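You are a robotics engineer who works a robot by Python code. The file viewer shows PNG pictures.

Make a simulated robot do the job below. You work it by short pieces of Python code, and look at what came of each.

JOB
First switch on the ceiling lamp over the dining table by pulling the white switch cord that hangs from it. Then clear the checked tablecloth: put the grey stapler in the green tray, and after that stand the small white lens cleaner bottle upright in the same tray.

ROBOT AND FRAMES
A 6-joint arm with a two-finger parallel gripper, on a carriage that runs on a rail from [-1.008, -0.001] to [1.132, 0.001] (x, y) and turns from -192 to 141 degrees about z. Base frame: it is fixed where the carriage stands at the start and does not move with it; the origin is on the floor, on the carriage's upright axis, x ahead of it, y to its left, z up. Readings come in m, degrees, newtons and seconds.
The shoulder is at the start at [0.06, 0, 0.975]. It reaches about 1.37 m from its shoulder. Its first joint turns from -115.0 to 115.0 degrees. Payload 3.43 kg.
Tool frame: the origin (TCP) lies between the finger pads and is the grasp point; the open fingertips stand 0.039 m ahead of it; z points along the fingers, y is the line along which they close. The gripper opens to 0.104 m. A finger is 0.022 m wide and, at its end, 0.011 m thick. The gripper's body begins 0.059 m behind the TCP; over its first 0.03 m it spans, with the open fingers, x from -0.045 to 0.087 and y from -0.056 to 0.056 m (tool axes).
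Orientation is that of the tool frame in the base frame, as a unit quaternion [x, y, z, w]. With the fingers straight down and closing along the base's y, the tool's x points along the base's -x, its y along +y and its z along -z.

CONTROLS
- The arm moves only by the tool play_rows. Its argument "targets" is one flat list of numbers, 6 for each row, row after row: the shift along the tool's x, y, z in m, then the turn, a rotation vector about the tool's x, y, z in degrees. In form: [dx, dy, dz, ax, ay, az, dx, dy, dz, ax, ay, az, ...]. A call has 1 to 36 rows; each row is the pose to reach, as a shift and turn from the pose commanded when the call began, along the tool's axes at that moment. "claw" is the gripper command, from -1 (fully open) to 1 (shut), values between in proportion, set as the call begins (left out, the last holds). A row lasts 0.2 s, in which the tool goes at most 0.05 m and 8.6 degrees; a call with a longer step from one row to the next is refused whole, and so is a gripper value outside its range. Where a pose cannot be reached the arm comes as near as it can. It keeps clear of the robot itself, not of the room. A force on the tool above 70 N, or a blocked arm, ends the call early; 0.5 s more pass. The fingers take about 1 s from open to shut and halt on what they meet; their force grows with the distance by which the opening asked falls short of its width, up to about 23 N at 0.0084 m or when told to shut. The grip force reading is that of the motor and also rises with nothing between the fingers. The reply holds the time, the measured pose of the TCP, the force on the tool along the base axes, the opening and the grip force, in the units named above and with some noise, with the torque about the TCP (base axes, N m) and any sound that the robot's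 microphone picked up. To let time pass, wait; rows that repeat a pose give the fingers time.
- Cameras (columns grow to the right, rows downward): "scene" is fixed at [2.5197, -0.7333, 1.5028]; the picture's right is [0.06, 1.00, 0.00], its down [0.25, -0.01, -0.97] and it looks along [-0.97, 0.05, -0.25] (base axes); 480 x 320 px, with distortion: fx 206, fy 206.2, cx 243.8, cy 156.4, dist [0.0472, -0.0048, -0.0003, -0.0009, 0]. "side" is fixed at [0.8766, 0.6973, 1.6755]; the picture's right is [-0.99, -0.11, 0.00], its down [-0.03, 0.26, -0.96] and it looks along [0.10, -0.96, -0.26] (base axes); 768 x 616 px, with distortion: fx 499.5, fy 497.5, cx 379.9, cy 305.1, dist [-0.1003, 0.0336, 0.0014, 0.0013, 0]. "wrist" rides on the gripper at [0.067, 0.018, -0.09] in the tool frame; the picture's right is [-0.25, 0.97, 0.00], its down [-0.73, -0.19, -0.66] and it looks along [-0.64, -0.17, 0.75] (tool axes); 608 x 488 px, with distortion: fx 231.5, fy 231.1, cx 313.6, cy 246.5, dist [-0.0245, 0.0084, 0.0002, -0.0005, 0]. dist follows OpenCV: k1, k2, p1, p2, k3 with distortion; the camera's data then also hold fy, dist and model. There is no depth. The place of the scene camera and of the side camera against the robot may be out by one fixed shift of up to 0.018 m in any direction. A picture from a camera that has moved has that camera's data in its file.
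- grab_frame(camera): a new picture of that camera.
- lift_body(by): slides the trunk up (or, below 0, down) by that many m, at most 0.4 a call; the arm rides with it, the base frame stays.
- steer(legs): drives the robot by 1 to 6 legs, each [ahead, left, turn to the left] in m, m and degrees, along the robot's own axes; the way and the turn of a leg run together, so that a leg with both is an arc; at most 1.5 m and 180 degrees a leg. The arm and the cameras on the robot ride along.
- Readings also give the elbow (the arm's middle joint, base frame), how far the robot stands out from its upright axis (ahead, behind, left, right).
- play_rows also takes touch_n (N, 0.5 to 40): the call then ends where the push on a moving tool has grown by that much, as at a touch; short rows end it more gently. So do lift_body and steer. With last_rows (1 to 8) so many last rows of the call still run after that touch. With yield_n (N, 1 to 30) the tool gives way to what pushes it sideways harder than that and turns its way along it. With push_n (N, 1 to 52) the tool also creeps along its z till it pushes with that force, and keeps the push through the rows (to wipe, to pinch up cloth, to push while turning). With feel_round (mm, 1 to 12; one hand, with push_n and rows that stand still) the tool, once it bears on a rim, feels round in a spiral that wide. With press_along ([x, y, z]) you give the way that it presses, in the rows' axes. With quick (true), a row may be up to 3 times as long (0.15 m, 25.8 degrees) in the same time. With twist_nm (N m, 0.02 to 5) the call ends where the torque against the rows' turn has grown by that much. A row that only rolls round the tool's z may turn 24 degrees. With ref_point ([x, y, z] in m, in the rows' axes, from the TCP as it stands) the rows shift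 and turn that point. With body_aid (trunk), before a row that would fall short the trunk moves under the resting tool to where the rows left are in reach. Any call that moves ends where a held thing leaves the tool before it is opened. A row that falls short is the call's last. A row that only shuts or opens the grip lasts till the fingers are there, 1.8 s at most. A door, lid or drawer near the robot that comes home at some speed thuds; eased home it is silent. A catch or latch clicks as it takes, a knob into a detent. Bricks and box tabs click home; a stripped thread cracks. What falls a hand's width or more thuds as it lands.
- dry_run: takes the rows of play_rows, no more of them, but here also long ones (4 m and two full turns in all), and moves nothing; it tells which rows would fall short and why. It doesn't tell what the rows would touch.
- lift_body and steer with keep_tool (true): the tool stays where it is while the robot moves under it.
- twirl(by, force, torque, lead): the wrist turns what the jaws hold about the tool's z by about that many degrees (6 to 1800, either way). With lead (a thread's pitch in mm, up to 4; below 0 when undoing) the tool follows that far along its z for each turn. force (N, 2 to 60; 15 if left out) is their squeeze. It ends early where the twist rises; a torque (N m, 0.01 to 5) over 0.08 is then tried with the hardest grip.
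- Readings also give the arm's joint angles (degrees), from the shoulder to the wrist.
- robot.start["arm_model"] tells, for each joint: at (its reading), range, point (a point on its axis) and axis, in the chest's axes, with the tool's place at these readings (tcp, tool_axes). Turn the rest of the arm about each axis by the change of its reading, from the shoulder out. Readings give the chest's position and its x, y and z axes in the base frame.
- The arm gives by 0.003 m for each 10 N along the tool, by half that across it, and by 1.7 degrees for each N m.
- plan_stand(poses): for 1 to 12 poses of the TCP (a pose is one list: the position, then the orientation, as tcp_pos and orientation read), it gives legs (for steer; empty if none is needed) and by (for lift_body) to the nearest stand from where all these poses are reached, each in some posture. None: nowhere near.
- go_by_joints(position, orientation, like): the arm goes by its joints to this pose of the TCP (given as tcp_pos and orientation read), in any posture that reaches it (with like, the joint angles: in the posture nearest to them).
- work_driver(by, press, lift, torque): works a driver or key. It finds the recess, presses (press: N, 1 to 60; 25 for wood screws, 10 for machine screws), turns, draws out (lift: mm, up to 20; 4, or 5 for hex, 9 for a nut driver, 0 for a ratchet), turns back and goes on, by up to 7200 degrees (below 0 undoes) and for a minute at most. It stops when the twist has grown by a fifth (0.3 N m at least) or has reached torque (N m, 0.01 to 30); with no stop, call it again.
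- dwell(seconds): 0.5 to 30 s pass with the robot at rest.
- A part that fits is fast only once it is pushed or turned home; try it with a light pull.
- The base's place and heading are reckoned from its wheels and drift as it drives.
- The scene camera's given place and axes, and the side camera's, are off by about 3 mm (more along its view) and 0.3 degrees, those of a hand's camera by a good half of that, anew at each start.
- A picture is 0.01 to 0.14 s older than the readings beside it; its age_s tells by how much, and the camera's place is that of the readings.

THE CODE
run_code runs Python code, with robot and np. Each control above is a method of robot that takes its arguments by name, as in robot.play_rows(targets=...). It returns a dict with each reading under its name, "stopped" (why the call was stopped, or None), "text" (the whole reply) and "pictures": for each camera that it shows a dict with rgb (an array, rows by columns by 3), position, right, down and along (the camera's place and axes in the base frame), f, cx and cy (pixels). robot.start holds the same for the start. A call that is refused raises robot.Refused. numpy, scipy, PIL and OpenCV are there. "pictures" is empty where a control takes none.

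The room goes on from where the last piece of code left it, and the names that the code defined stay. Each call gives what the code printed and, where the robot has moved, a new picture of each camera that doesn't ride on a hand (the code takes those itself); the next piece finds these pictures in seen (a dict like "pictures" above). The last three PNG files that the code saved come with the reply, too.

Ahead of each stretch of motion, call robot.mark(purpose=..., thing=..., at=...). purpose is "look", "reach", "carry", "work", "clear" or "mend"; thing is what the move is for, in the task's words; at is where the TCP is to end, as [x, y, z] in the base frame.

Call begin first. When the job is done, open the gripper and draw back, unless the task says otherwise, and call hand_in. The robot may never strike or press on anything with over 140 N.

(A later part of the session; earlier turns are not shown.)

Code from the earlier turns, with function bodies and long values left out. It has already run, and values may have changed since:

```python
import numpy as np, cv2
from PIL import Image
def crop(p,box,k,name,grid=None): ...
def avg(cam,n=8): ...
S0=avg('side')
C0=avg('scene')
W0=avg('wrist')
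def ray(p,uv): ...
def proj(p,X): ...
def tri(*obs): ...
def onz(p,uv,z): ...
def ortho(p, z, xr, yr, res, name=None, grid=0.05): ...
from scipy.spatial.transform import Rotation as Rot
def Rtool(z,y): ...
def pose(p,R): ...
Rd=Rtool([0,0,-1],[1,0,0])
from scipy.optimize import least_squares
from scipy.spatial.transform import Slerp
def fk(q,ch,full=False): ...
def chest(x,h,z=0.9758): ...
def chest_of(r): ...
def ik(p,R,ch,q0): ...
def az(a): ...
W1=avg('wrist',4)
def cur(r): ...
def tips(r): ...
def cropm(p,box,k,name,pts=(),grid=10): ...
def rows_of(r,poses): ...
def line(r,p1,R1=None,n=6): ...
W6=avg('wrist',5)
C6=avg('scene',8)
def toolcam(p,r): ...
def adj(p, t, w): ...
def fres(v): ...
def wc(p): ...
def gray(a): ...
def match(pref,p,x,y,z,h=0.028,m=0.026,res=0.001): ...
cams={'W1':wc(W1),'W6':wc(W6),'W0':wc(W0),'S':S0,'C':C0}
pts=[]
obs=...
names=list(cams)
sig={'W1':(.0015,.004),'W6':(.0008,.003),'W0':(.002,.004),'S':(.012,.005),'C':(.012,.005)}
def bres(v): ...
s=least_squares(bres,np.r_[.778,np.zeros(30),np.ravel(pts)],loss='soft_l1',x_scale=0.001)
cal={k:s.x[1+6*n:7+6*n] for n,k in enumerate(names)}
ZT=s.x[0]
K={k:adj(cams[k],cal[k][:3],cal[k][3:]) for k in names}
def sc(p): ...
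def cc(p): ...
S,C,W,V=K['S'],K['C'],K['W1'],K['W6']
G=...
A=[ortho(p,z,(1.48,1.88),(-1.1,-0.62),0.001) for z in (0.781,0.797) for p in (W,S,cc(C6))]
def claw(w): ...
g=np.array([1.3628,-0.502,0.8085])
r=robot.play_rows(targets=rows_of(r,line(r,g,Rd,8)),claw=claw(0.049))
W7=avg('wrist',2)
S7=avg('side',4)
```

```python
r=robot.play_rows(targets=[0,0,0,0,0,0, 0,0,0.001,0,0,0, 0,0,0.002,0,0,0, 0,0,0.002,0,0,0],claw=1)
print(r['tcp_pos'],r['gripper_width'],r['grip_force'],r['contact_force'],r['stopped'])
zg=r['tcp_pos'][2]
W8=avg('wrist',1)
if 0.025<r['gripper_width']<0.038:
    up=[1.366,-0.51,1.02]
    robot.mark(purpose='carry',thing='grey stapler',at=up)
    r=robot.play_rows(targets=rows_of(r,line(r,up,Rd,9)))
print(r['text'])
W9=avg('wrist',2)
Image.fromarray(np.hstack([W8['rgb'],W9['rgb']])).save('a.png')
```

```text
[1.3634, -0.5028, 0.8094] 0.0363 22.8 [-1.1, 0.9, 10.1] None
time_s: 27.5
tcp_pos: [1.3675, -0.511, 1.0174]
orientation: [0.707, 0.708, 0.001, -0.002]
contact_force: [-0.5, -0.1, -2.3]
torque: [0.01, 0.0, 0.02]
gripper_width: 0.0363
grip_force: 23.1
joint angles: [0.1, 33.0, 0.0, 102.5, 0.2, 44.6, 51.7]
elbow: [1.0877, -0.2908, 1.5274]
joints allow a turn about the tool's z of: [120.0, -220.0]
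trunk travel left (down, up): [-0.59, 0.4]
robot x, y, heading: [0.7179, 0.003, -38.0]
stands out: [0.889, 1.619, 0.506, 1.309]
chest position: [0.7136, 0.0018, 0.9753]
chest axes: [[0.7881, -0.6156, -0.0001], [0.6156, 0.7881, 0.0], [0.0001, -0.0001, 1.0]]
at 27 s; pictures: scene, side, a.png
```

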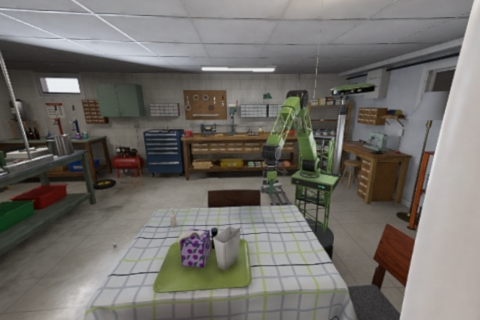

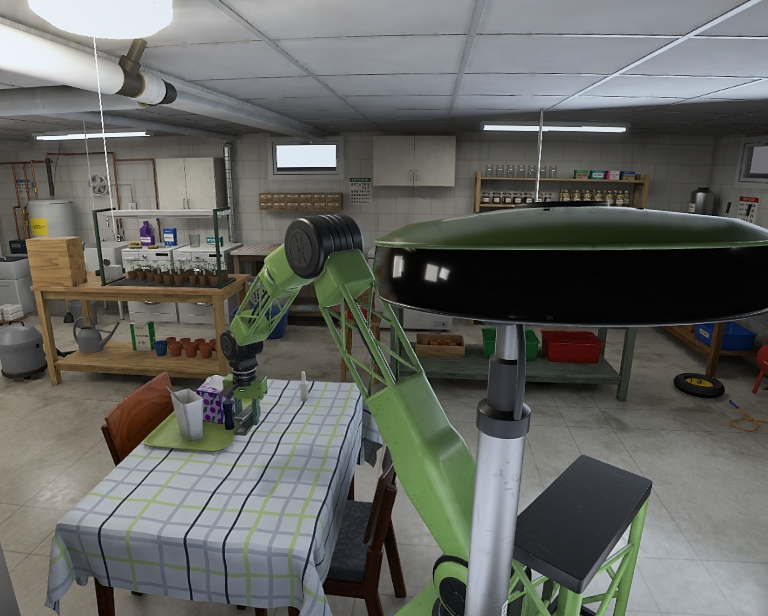

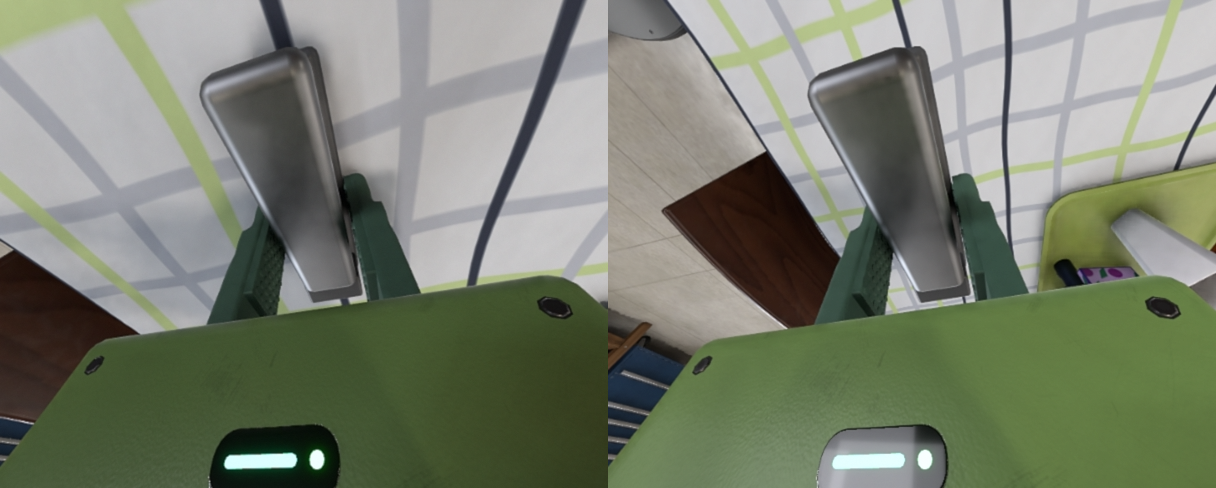

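```python
robot.mark(purpose='carry',thing='grey stapler',at=[1.59,-0.68,1.02])
r=robot.steer(legs=[[0.2778,0.2927,-17]])
print(r['text'])
r10=r
W10=avg('wrist',3)
cropm(W10,(0,0,608,350),2,'a.png',[],50)
def vc(p): return adj(wc(p),cal['W6'][:3],cal['W6'][3:]*0.5+cal['W1'][3:]*0.5)
A=[ortho(p,ZT,(1.35,1.9),(-1.05,-0.5),0.001) for p in (vc(W10),K['W1'])]
Image.fromarray(np.hstack(A)).save('b.png')
```

```text
time_s: 30.1
tcp_pos: [1.5919, -0.6775, 1.0173]
orientation: [0.803, 0.596, 0.001, -0.002]
contact_force: [0.3, -0.8, -2.8]
torque: [0.0, 0.05, 0.02]
gripper_width: 0.0363
grip_force: 22.5
joint angles: [0.1, 33.1, 0.0, 102.5, 0.2, 44.6, 51.7]
elbow: [1.3886, -0.3883, 1.5286]
trunk travel left (down, up): [-0.59, 0.4]
robot x, y, heading: [1.117, 0.0012, -54.8]
stands out: [0.89, 1.464, 0.418, 2.002]
chest position: [1.1155, 0.0014, 0.9743]
chest axes: [[0.5762, -0.8173, -0.0001], [0.8173, 0.5762, 0.0], [0.0001, -0.0001, 1.0]]
at 30 s; pictures: scene, side, a.png, b.png
```

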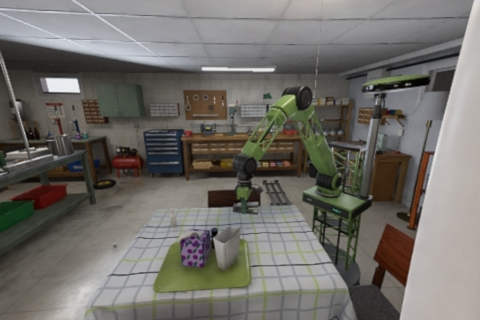

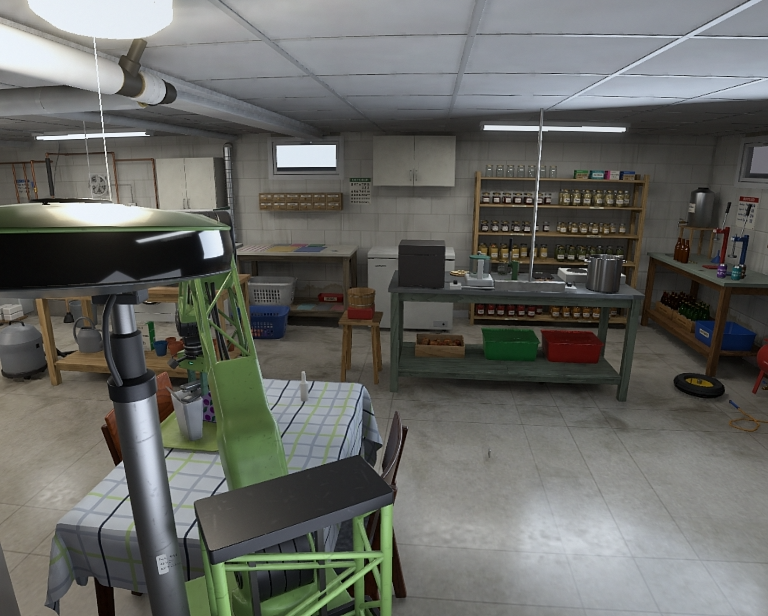

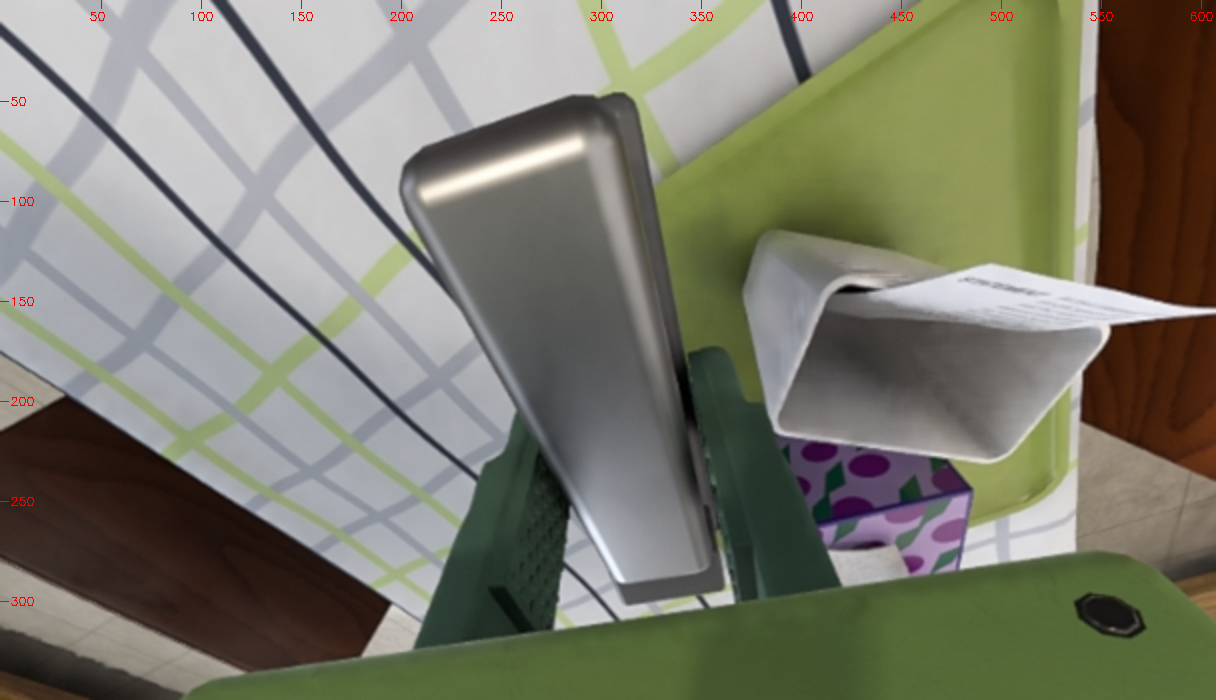

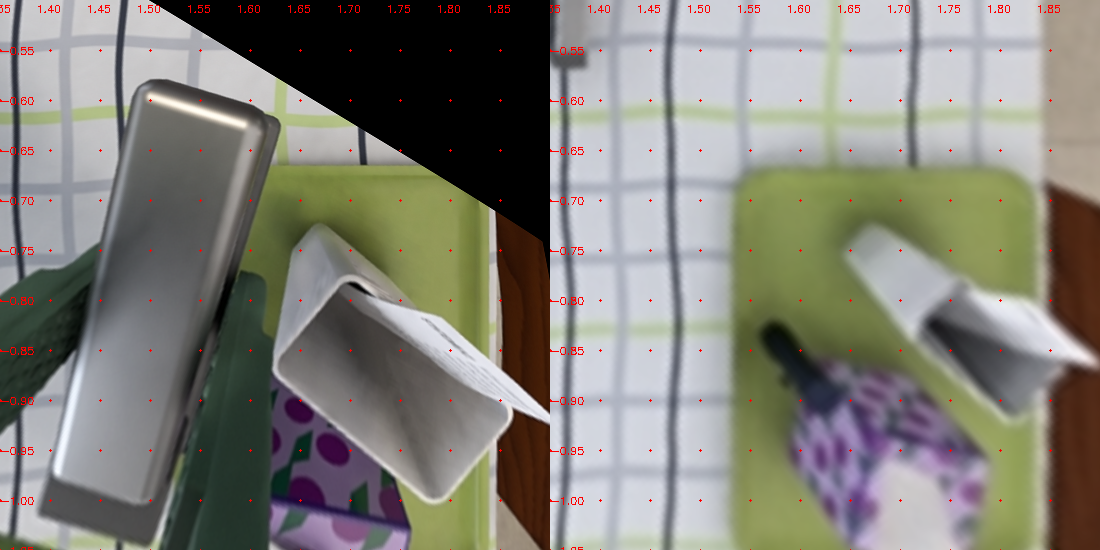

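```python
from scipy.interpolate import BSpline
def curve(r,ctrl,R1=None,vmax=0.042,rs=(0,1),nmin=4):
    p0,R0=cur(r);R1=R0 if R1 is None else R1
    c=np.array([p0]+[np.array(x,float) for x in ctrl]);k=min(2,len(c)-1)
    t=np.r_[[0]*k,np.linspace(0,1,len(c)-k+1),[1]*k];P=BSpline(t,c,k)(np.linspace(0,1,600))
    L=np.r_[0,np.cumsum(np.linalg.norm(np.diff(P,axis=0),axis=1))]
    ang=np.degrees(Rot.from_matrix(R0.T@R1).magnitude());sl=Slerp([0,1],Rot.from_matrix([R0,R1]))
    for n in range(nmin,37):
        i=np.arange(n)+.5;v=np.minimum(1,np.minimum(i,n-i)/3);s=np.cumsum(v)/v.sum()
        u=np.clip((s-rs[0])/(rs[1]-rs[0]),0,1);u=u*u*(3-2*u)
        if v.max()/v.sum()*L[-1]<=vmax and np.diff(np.r_[0,u]).max()*ang<8: break
    return [(np.array([np.interp(a*L[-1],L,P[:,j]) for j in range(3)]),sl(b).as_matrix()) for a,b in zip(s,u)]
Rp=Rtool([0,0,-1],az(-5))
T=rows_of(r,curve(r,[[1.74,-0.915,1.025],[1.77,-0.962,1.015],[1.77,-0.962,0.96]],Rp))
d=robot.dry_run(targets=T);print(d['text'])
print(ik([1.77,-0.962,1.0],Rp,chest_of(r),[0,60,0,50,0,60,40]))
```

```text
every row is in reach
(array([ 1. , 64.5,  0. , 33.2,  0. , 82.3, 39.1]), 0.0)
at 30 s; pictures: scene, side
```

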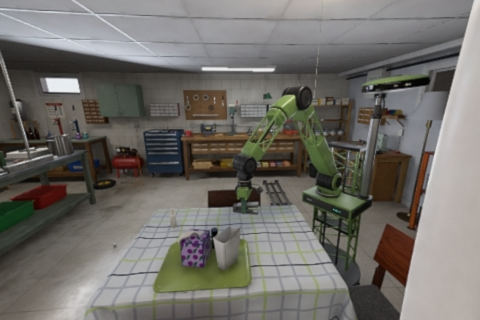

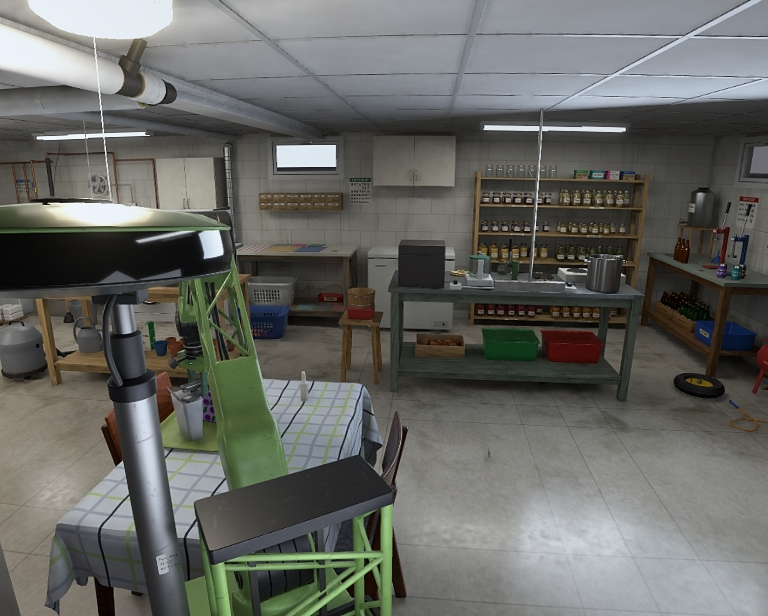

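```python
robot.mark(purpose='carry',thing='grey stapler',at=[1.77,-0.962,0.812])
r=robot.play_rows(targets=T)
print(r['text'])
W11=avg('wrist',3);C11=avg('scene',4)
cropm(W11,(0,0,608,350),2,'a.png',[],50)
A=[ortho(vc(W11),z,(1.6,1.9),(-1.1,-0.82),0.0005) for z in (0.781,0.903)]
Image.fromarray(np.hstack(A)).save('b.png')
cropm(C11,(130,150,270,300),7,'c.png')
```

```text
time_s: 33.8
tcp_pos: [1.7722, -0.9626, 0.9605]
orientation: [0.738, 0.675, -0.001, 0.001]
contact_force: [-0.6, 0.7, -1.8]
torque: [0.01, -0.01, -0.02]
gripper_width: 0.0363
grip_force: 22.3
joint angles: [0.9, 65.0, 0.0, 36.8, -0.1, 78.0, 39.3]
elbow: [1.5148, -0.5817, 1.2227]
joints allow a turn about the tool's z of: [130.0, -210.0]
trunk travel left (down, up): [-0.59, 0.4]
robot x, y, heading: [1.1145, 0.0, -54.4]
stands out: [1.22, 1.464, 0.418, 2.003]
chest position: [1.116, 0.0016, 0.9743]
chest axes: [[0.5761, -0.8174, 0.0], [0.8174, 0.5761, 0.0], [0.0, 0.0, 1.0]]
at 34 s; pictures: scene, side, a.png, b.png, c.png
```

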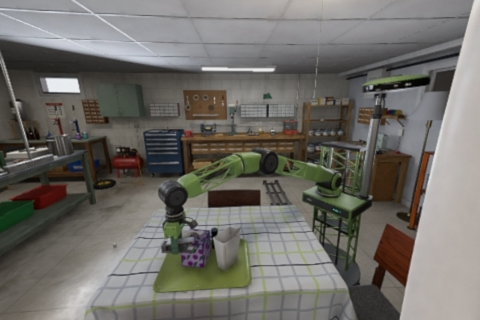

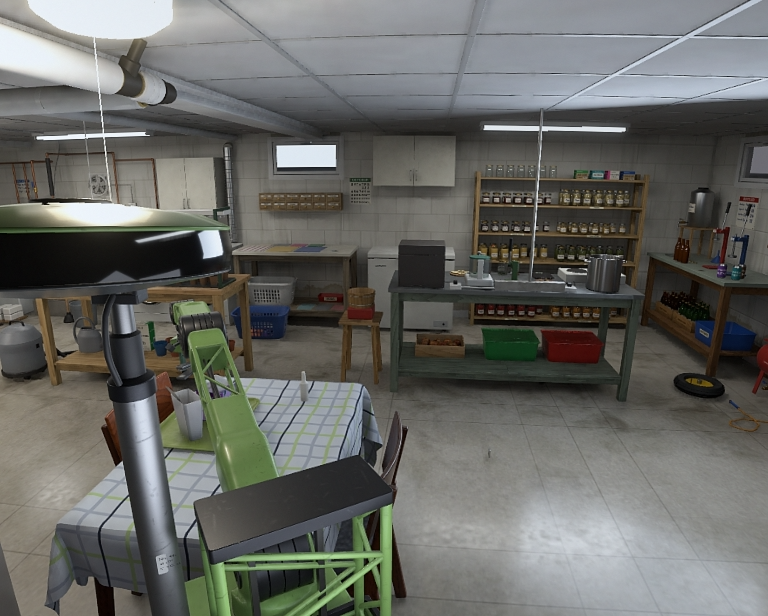

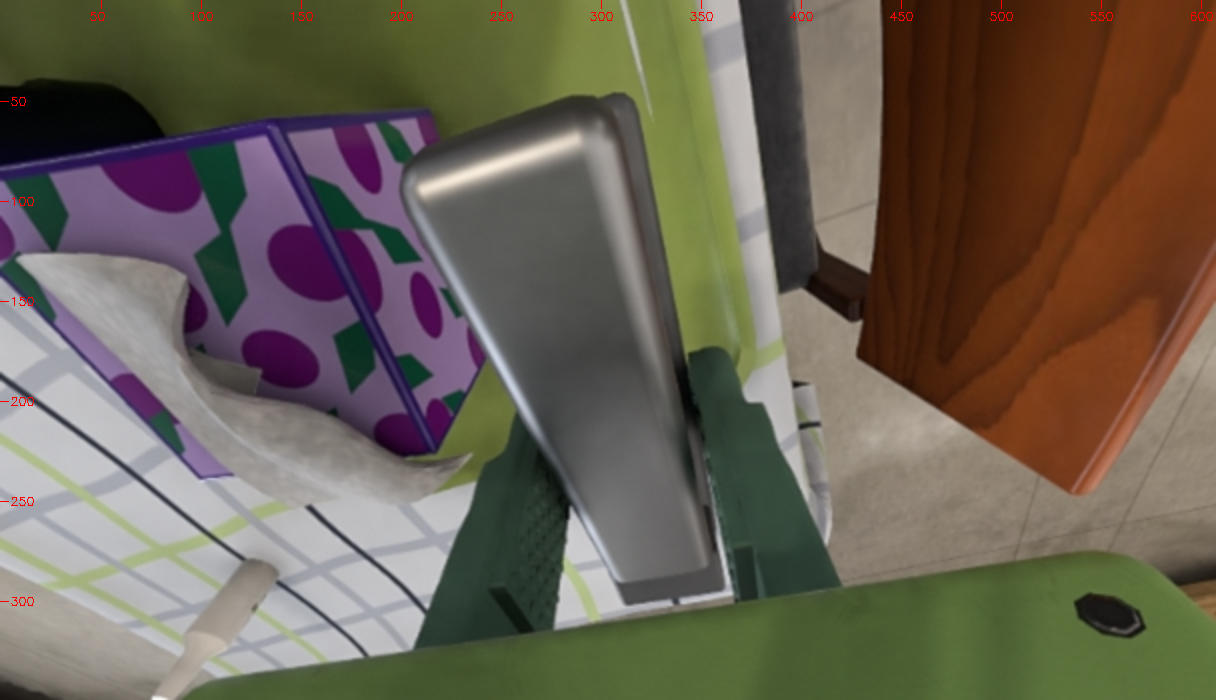

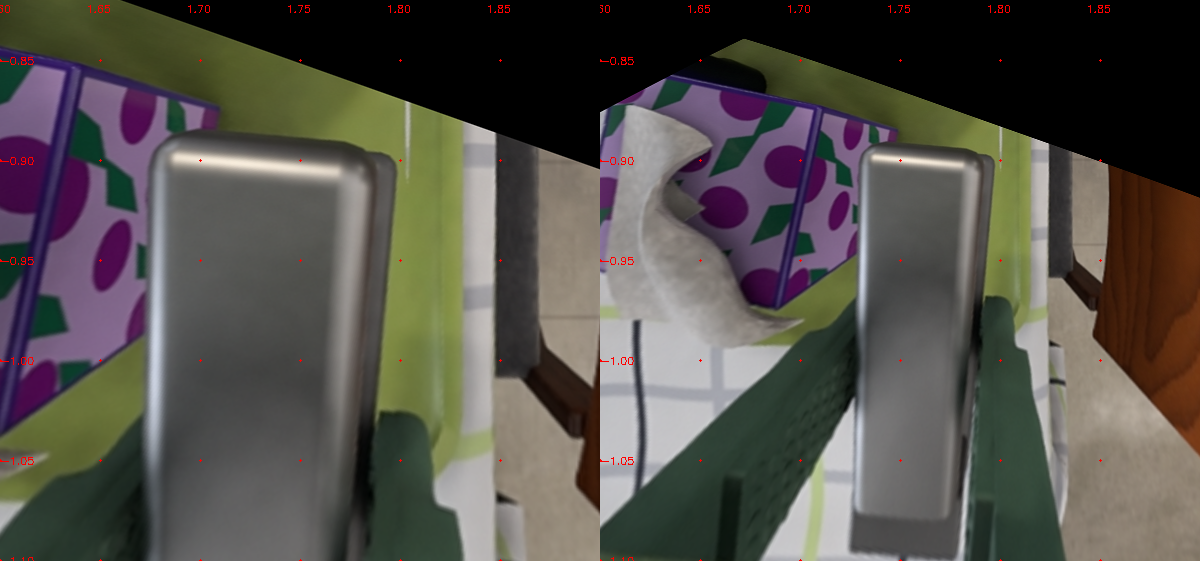

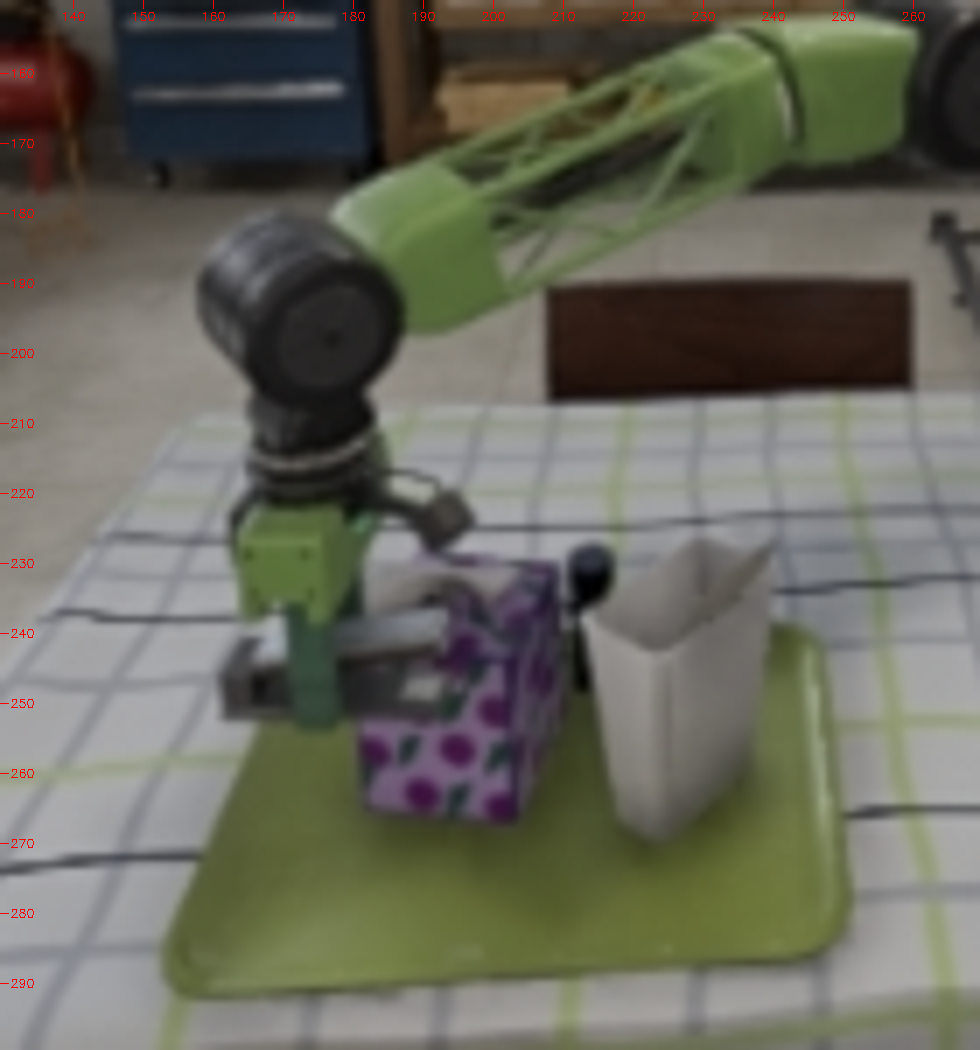

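```python
r=robot.play_rows(targets=rows_of(r,line(r,[1.7695,-0.960,0.823],Rp,8)))
print(r['tcp_pos'],r['contact_force'],r['stopped'])
if np.linalg.norm(np.array(r['contact_force'])-[0,0,-2.2])<2.5:
    p0,R0=cur(r)
    r=robot.play_rows(targets=rows_of(r,[(p0-[0,0,0.002*i],R0) for i in range(1,9)]),touch_n=2.5)
print(r['text'])
W12=avg('wrist',2);C12=avg('scene',4)
cropm(W12,(0,0,608,350),2,'a.png',[],50)
cropm(C12,(130,180,270,300),7,'c.png')
```

```text
[1.7698, -0.9583, 0.8232] [-0.4, 0.2, -2.2] None
time_s: 37.6
tcp_pos: [1.7685, -0.9596, 0.814]
orientation: [0.738, 0.675, 0.002, -0.001]
contact_force: [0.2, -0.4, -2.0]
torque: [-0.02, 0.02, 0.01]
gripper_width: 0.0363
grip_force: 23.2
joint angles: [1.0, 69.6, 0.0, 44.4, 0.2, 66.2, 39.1]
elbow: [1.5215, -0.5934, 1.1737]
joints allow a turn about the tool's z of: [130.0, -210.0]
trunk travel left (down, up): [-0.59, 0.4]
robot x, y, heading: [1.1145, 0.0, -54.4]
stands out: [1.216, 1.464, 0.418, 2.003]
chest position: [1.116, 0.0016, 0.9743]
chest axes: [[0.5761, -0.8174, 0.0], [0.8174, 0.5761, 0.0], [0.0, 0.0, 1.0]]
stopped in row 6: the force on the tool changed by as much as was asked; the commanded pose now lies on the row's line, as far along as the tool got
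at 38 s; pictures: scene, side, a.png, c.png
```

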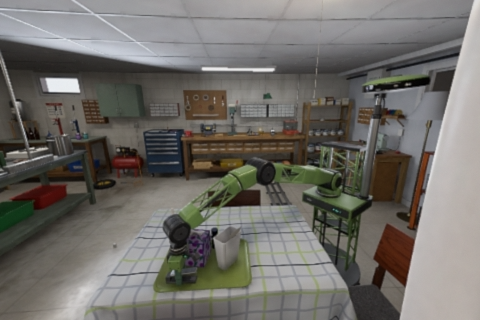

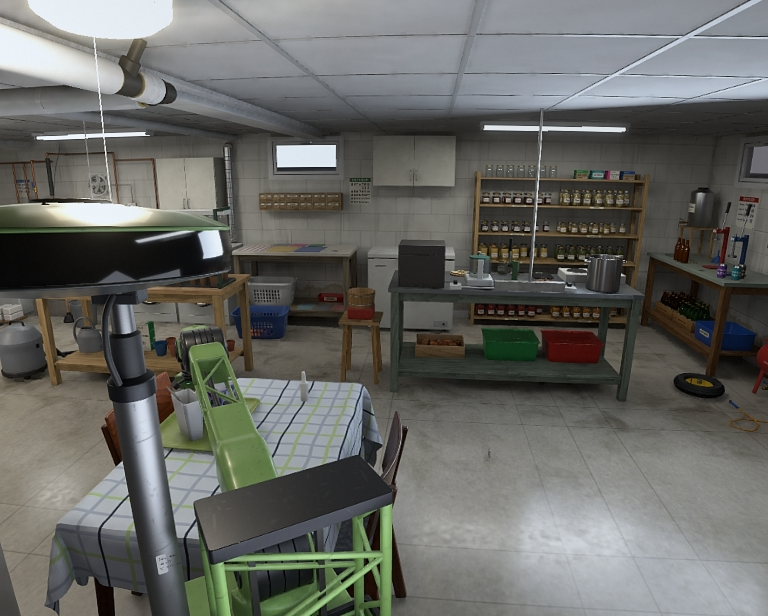

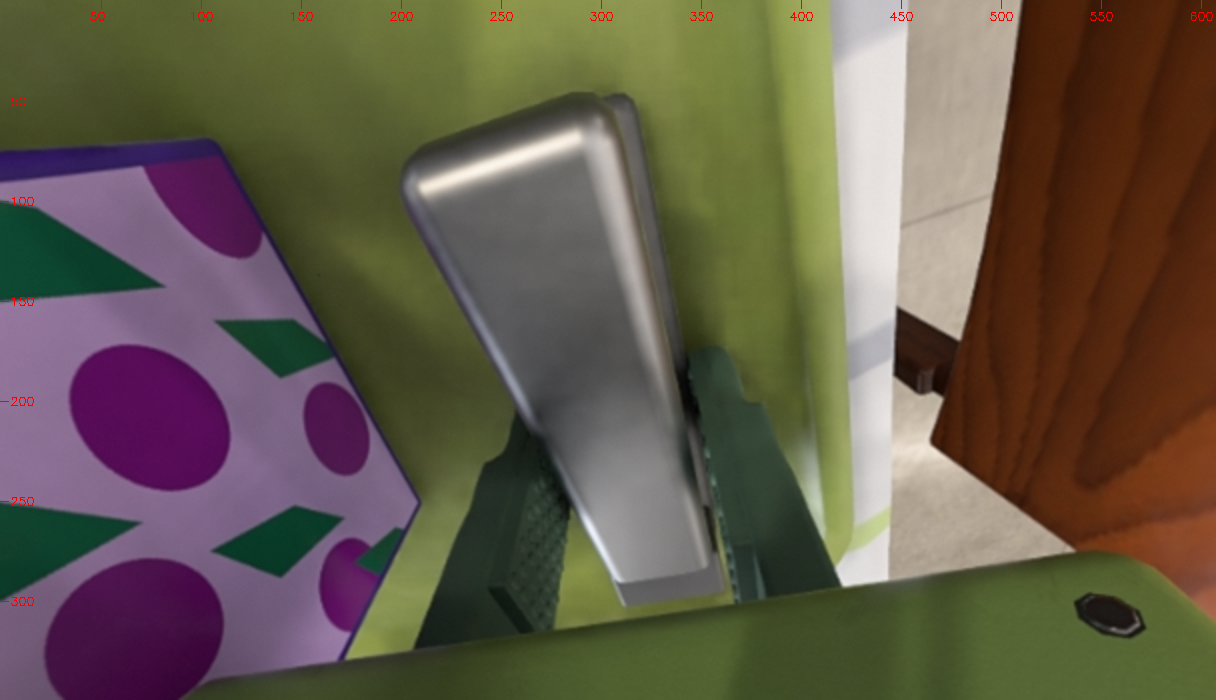

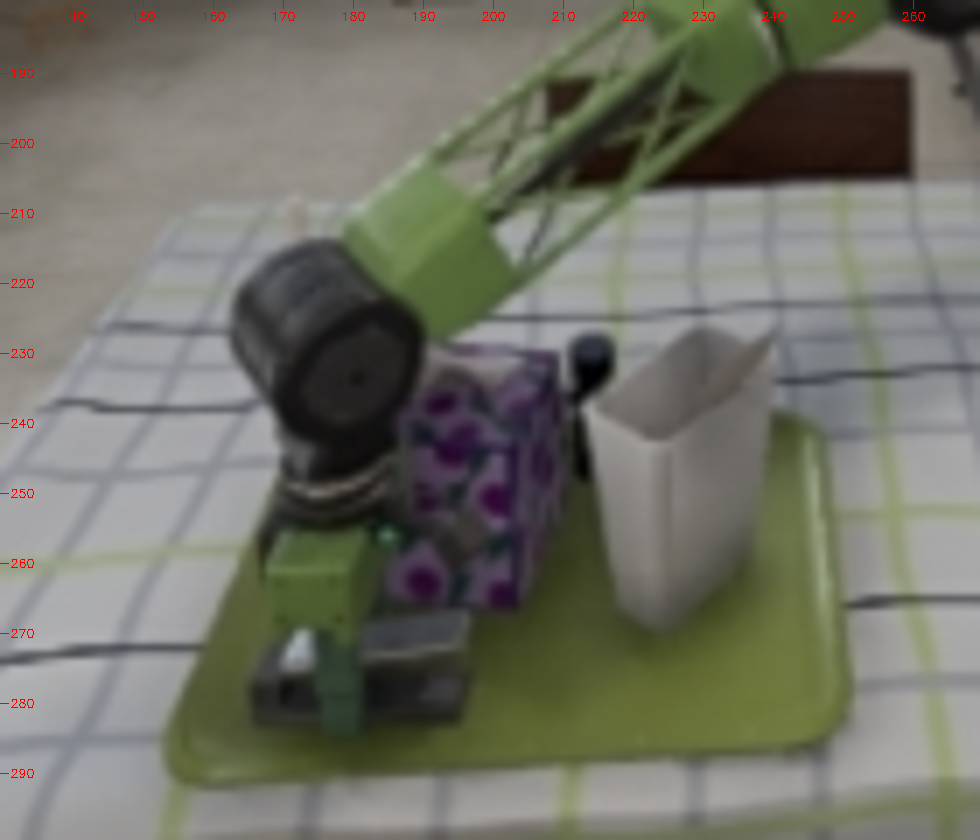

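```python
robot.mark(purpose='clear',thing='grey stapler',at=[1.7695,-0.96,0.98])
r=robot.play_rows(targets=[0]*6,claw=claw(0.05))
print(r['tcp_pos'],r['gripper_width'],r['contact_force'],r['stopped'],[l for l in r['text'].split('\n') if 'heard' in l])
W13=avg('wrist',1)
V11=vc(W11)
def ring(c,rad,z,n=12): return [[c[0]+rad*np.cos(a),c[1]+rad*np.sin(a),z] for a in np.linspace(0,2*np.pi,n,endpoint=False)]
b=[1.3645,-1.0996]
M=ring(b,.0145,.778)+ring(b,.0145,.857)+ring(b,.008,.9)
cropm(V11,(60,265,160,360),9,'a.png',M)
cropm(sc(avg('side',4)),(285,362,322,408),20,'b.png',M,5)
cropm(W13,(0,0,608,350),2,'c.png',[],50)
```

```text
[1.7684, -0.9599, 0.8138] 0.0494 [-0.5, 0.1, 0.4] None []
at 38 s; pictures: scene, side, a.png, b.png, c.png
```

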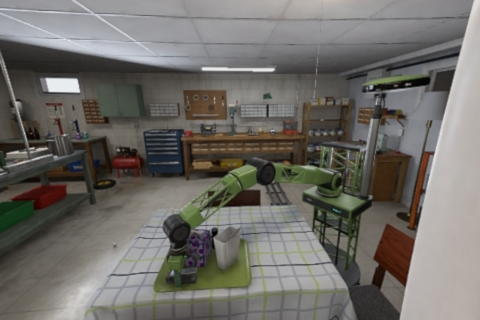

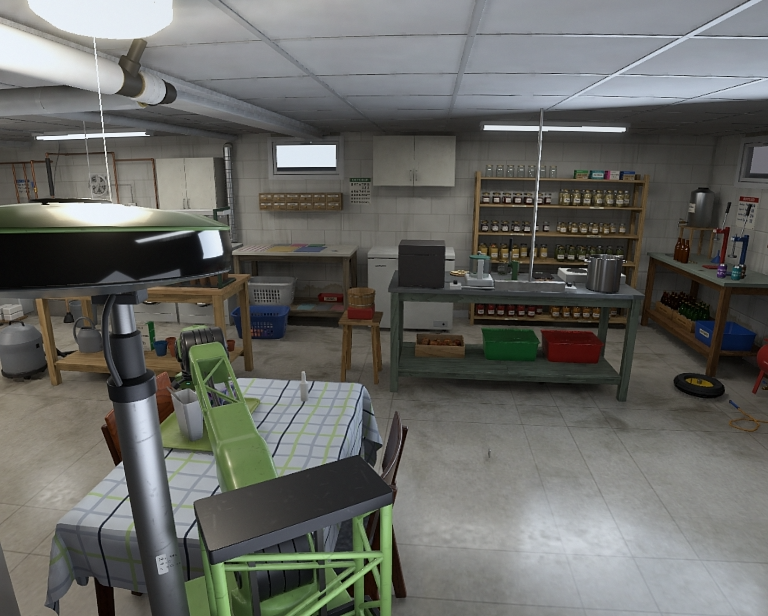

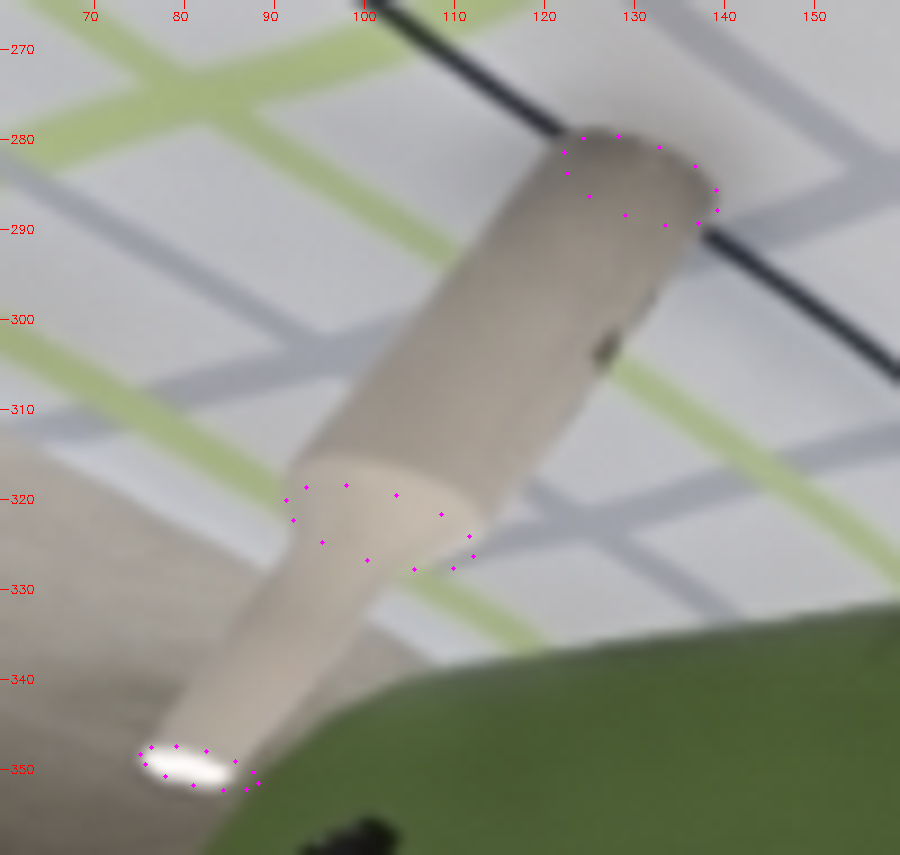

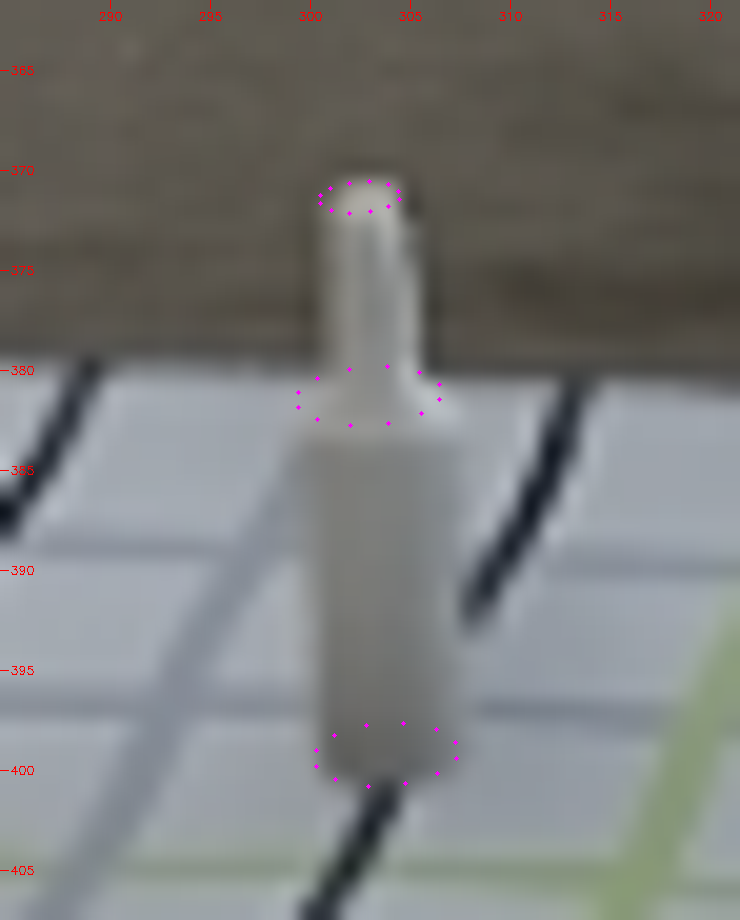

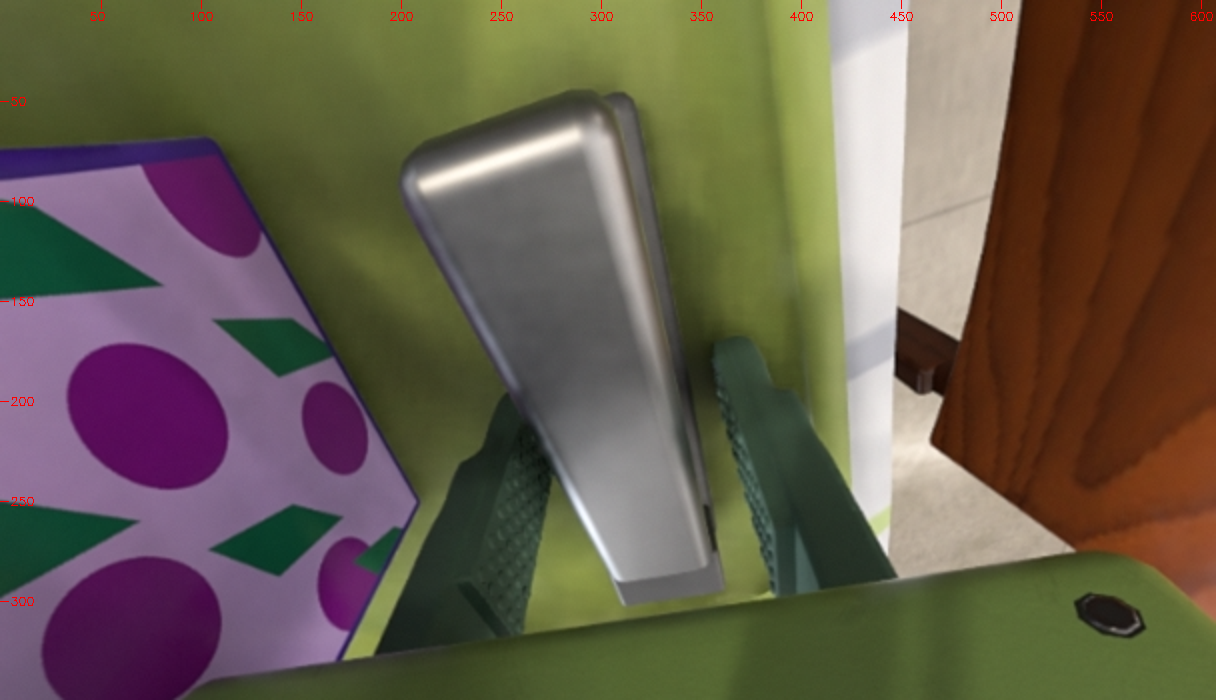

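```python
Rb=Rtool([0,0,-1],az(10))
path=curve(r,[[1.7695,-0.96,0.90],[1.768,-0.962,1.0],[1.385,-1.094,1.005],[1.364,-1.0995,0.955]],Rb,rs=(0.3,0.95))
T=rows_of(r,path);d=robot.dry_run(targets=T);print(len(path),d['text'])
if 'every row' in d['text']:
    robot.mark(purpose='reach',thing='small white lens cleaner bottle',at=[1.364,-1.0995,0.857])
    r=robot.play_rows(targets=T)
print(r['text'])
W14=avg('wrist',3)
b=[1.364,-1.0995]
M=ring(b,.0152,.778)+ring(b,.0152,.852)+ring(b,.007,.901)
cropm(vc(W14),(230,60,400,250),5,'a.png',M)
cropm(W14,(0,0,608,350),2,'b.png',[],50)
```

```text
18 would fall short: row 16, 17, 18 (row 16: the arm would meet the robot's body; short by 0.029 m and 0.0 degrees; no clear posture reaches the last pose from here; it does with the tool turned by [-25.0, 17.0, 0.0] degrees about the base axes; with body_aid the robot looks for a place from which the rows are in reach)
time_s: 38.4
tcp_pos: [1.7684, -0.9599, 0.8138]
orientation: [0.738, 0.675, 0.002, -0.001]
contact_force: [-0.5, 0.1, 0.4]
mean force: [-0.16, 0.16, -0.43]
torque: [0.01, -0.03, -0.01]
gripper_width: 0.0494
grip_force: 0.0
joint angles: [1.0, 69.6, 0.0, 44.4, 0.2, 66.2, 39.1]
elbow: [1.523, -0.598, 1.1741]
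joints allow a turn about the tool's z of: [130.0, -210.0]
trunk travel left (down, up): [-0.59, 0.4]
robot x, y, heading: [1.1145, 0.0, -54.4]
stands out: [1.216, 1.464, 0.418, 2.003]
chest position: [1.116, 0.0016, 0.9743]
chest axes: [[0.576, -0.8174, 0.0], [0.8174, 0.576, 0.0], [0.0, 0.0, 1.0]]
at 38 s; pictures: scene, side, a.png, b.png
```

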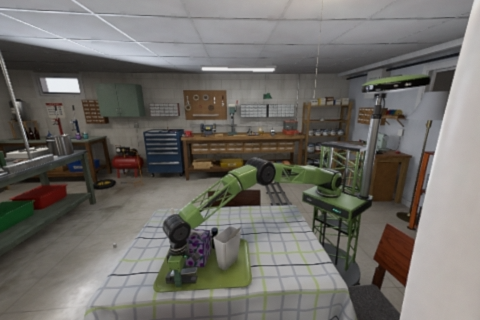

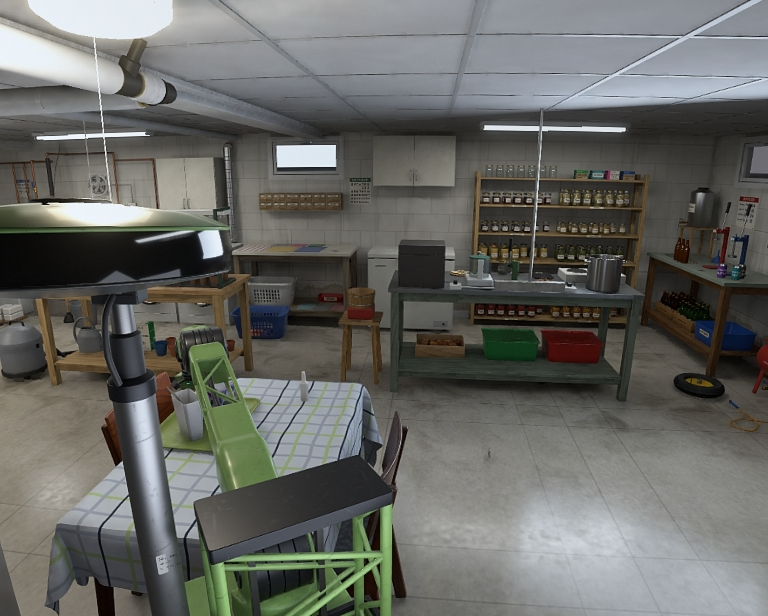

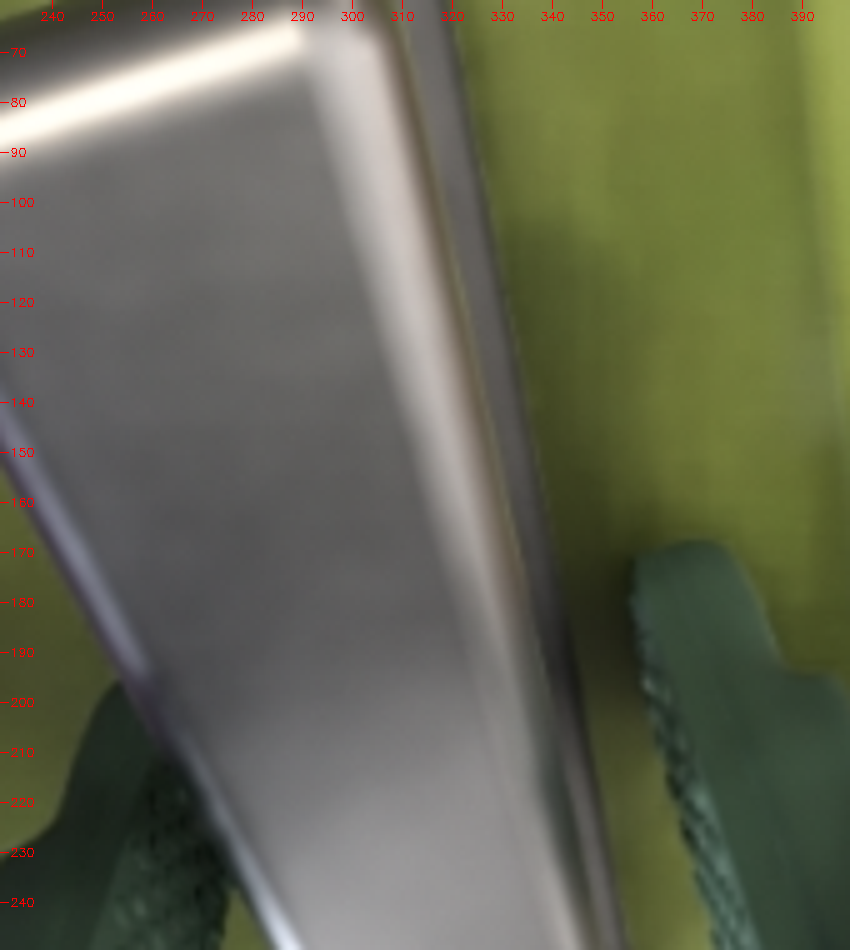

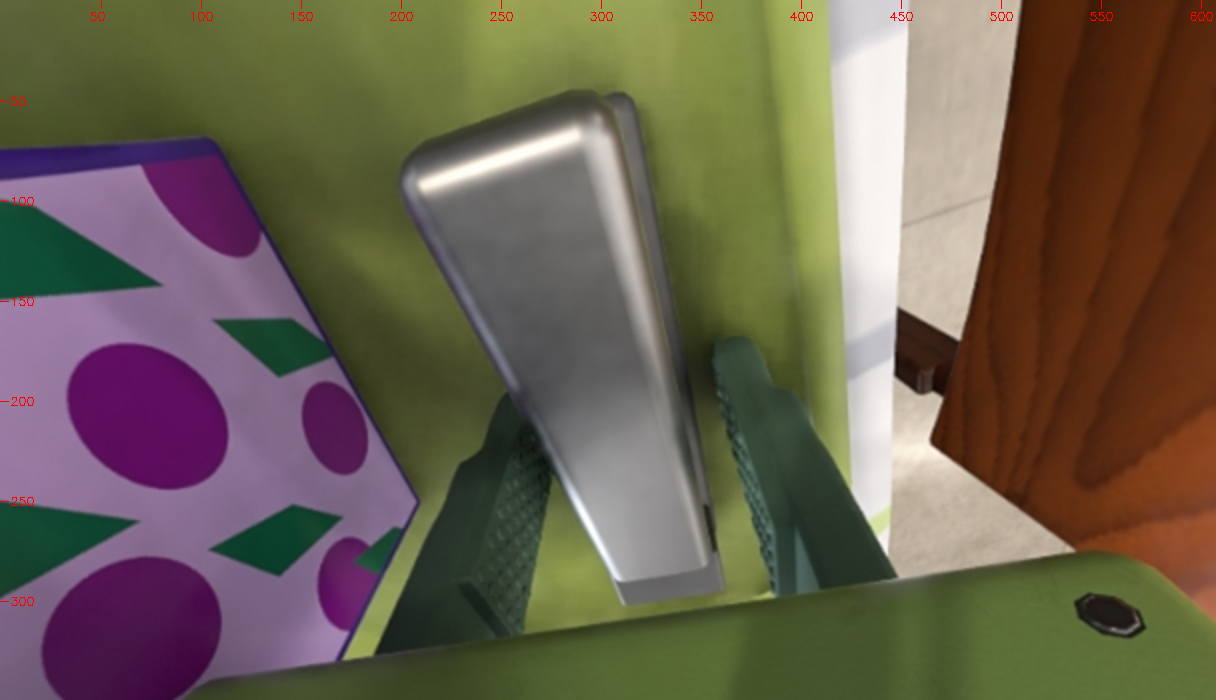

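```python
PB=[[1.364,-1.0995,0.96],[1.364,-1.0995,0.857],[1.59,-1.0,0.86],[1.59,-1.0,0.98]]
print(robot.plan_stand(poses=[pose(p,Rb) for p in PB])['text'])
for p in PB: print(p,robot.plan_stand(poses=[pose(p,Rb)])['text'].replace('\n',' '),ik(p,Rb,chest_of(r),[0,60,0,50,0,60,20]))
c0=np.array([1.116,0.0016,0])
for dh in (0,3,5,8,12,16,22):
    Rz=Rot.from_euler('z',dh,degrees=True).as_matrix()
    ps=[([1.768,-0.96,0.98],Rp)]+[(c0+Rz@(np.array(p)-c0),Rz@Rb) for p in PB]
    print(dh,robot.dry_run(targets=rows_of(r,ps))['text'])
```

```text
legs: [[0.0, 0.0, -15.0]]
by: 0.1
[1.364, -1.0995, 0.96] legs: [[0.0, 0.0, -15.0]] by: 0.1 (array([23.7, 60.3,  0. , 48.1,  0. , 71.6,  1.5]), 0.0)
[1.364, -1.0995, 0.857] legs: [[0.0, 0.0, -15.0]] by: 0.0 (array([23.7, 64.1,  0. , 52.3,  0. , 63.6,  1.5]), 0.0)
[1.59, -1.0, 0.86] legs: [] by: 0.0 (array([10.4, 61.3,  0. , 58.7,  0. , 60. , 14.8]), 0.0)
[1.59, -1.0, 0.98] legs: [] by: 0.1 (array([10.4, 56.7,  0. , 54. ,  0. , 69.3, 14.8]), 0.0)
0 would fall short: row 2, 3 (row 2: the arm would meet the robot's body; short by 0.046 m and 2.0 degrees; another posture of the arm reaches the last pose; with body_aid the robot looks for a place from which the rows are in reach)
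3 every row is in reach
5 every row is in reach
8 every row is in reach
12 every row is in reach
16 every row is in reach
22 every row is in reach
at 38 s; pictures: scene, side
```

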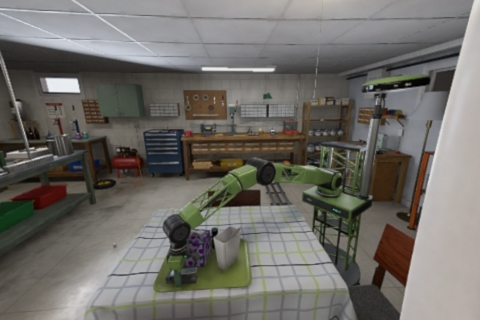

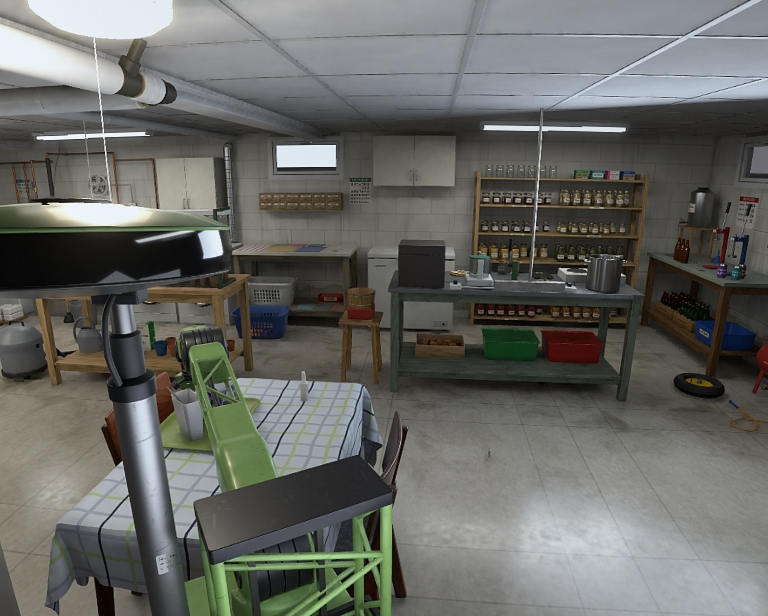

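```python
b=np.array([1.364,-1.0995]);rad=np.linalg.norm(b-c0[:2])
top=c0+rad*az(-55.8)+[0,0,0.995]
T=rows_of(r,curve(r,[[1.7695,-0.96,0.87],[1.769,-0.96,0.955],top],Rp))
d=robot.dry_run(targets=T);print(d['text']);assert 'every row' in d['text']
robot.mark(purpose='clear',thing='grey stapler',at=list(top))
r=robot.play_rows(targets=T);print(r['tcp_pos'],r['contact_force'],r['stopped'])
W14=avg('wrist',2)
if r['stopped'] is None and r['tcp_pos'][2]>0.985:
    robot.mark(purpose='reach',thing='small white lens cleaner bottle',at=[1.364,-1.0995,0.857])
    r=robot.steer(legs=[[0,0,-21.5]])
print(r['text'])
W15=avg('wrist',3)
cropm(vc(W15),(230,40,400,230),5,'a.png',M)
cropm(W14,(0,0,608,350),2,'b.png',[],50)
cropm(W15,(0,0,608,350),2,'c.png',[],50)
```

```text
every row is in reach
[1.7516, -0.9293, 0.9942] [1.7, 0.6, -0.5] None
time_s: 42.7
tcp_pos: [1.3629, -1.0985, 0.994]
orientation: [0.849, 0.528, 0.002, 0.001]
contact_force: [-0.2, 0.1, 0.3]
torque: [0.02, -0.01, -0.03]
gripper_width: 0.0494
grip_force: 0.0
joint angles: [0.9, 58.6, 0.0, 47.8, 0.2, 73.6, 38.7]
elbow: [1.2641, -0.6567, 1.2939]
trunk travel left (down, up): [-0.59, 0.4]
robot x, y, heading: [1.1153, 0.0028, -76.4]
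stands out: [1.182, 0.68, 0.418, 2.32]
chest position: [1.1164, -0.0002, 0.9751]
chest axes: [[0.2342, -0.9722, 0.0], [0.9722, 0.2342, -0.0001], [0.0001, 0.0, 1.0]]
at 43 s; pictures: scene, side, a.png, b.png, c.png
```

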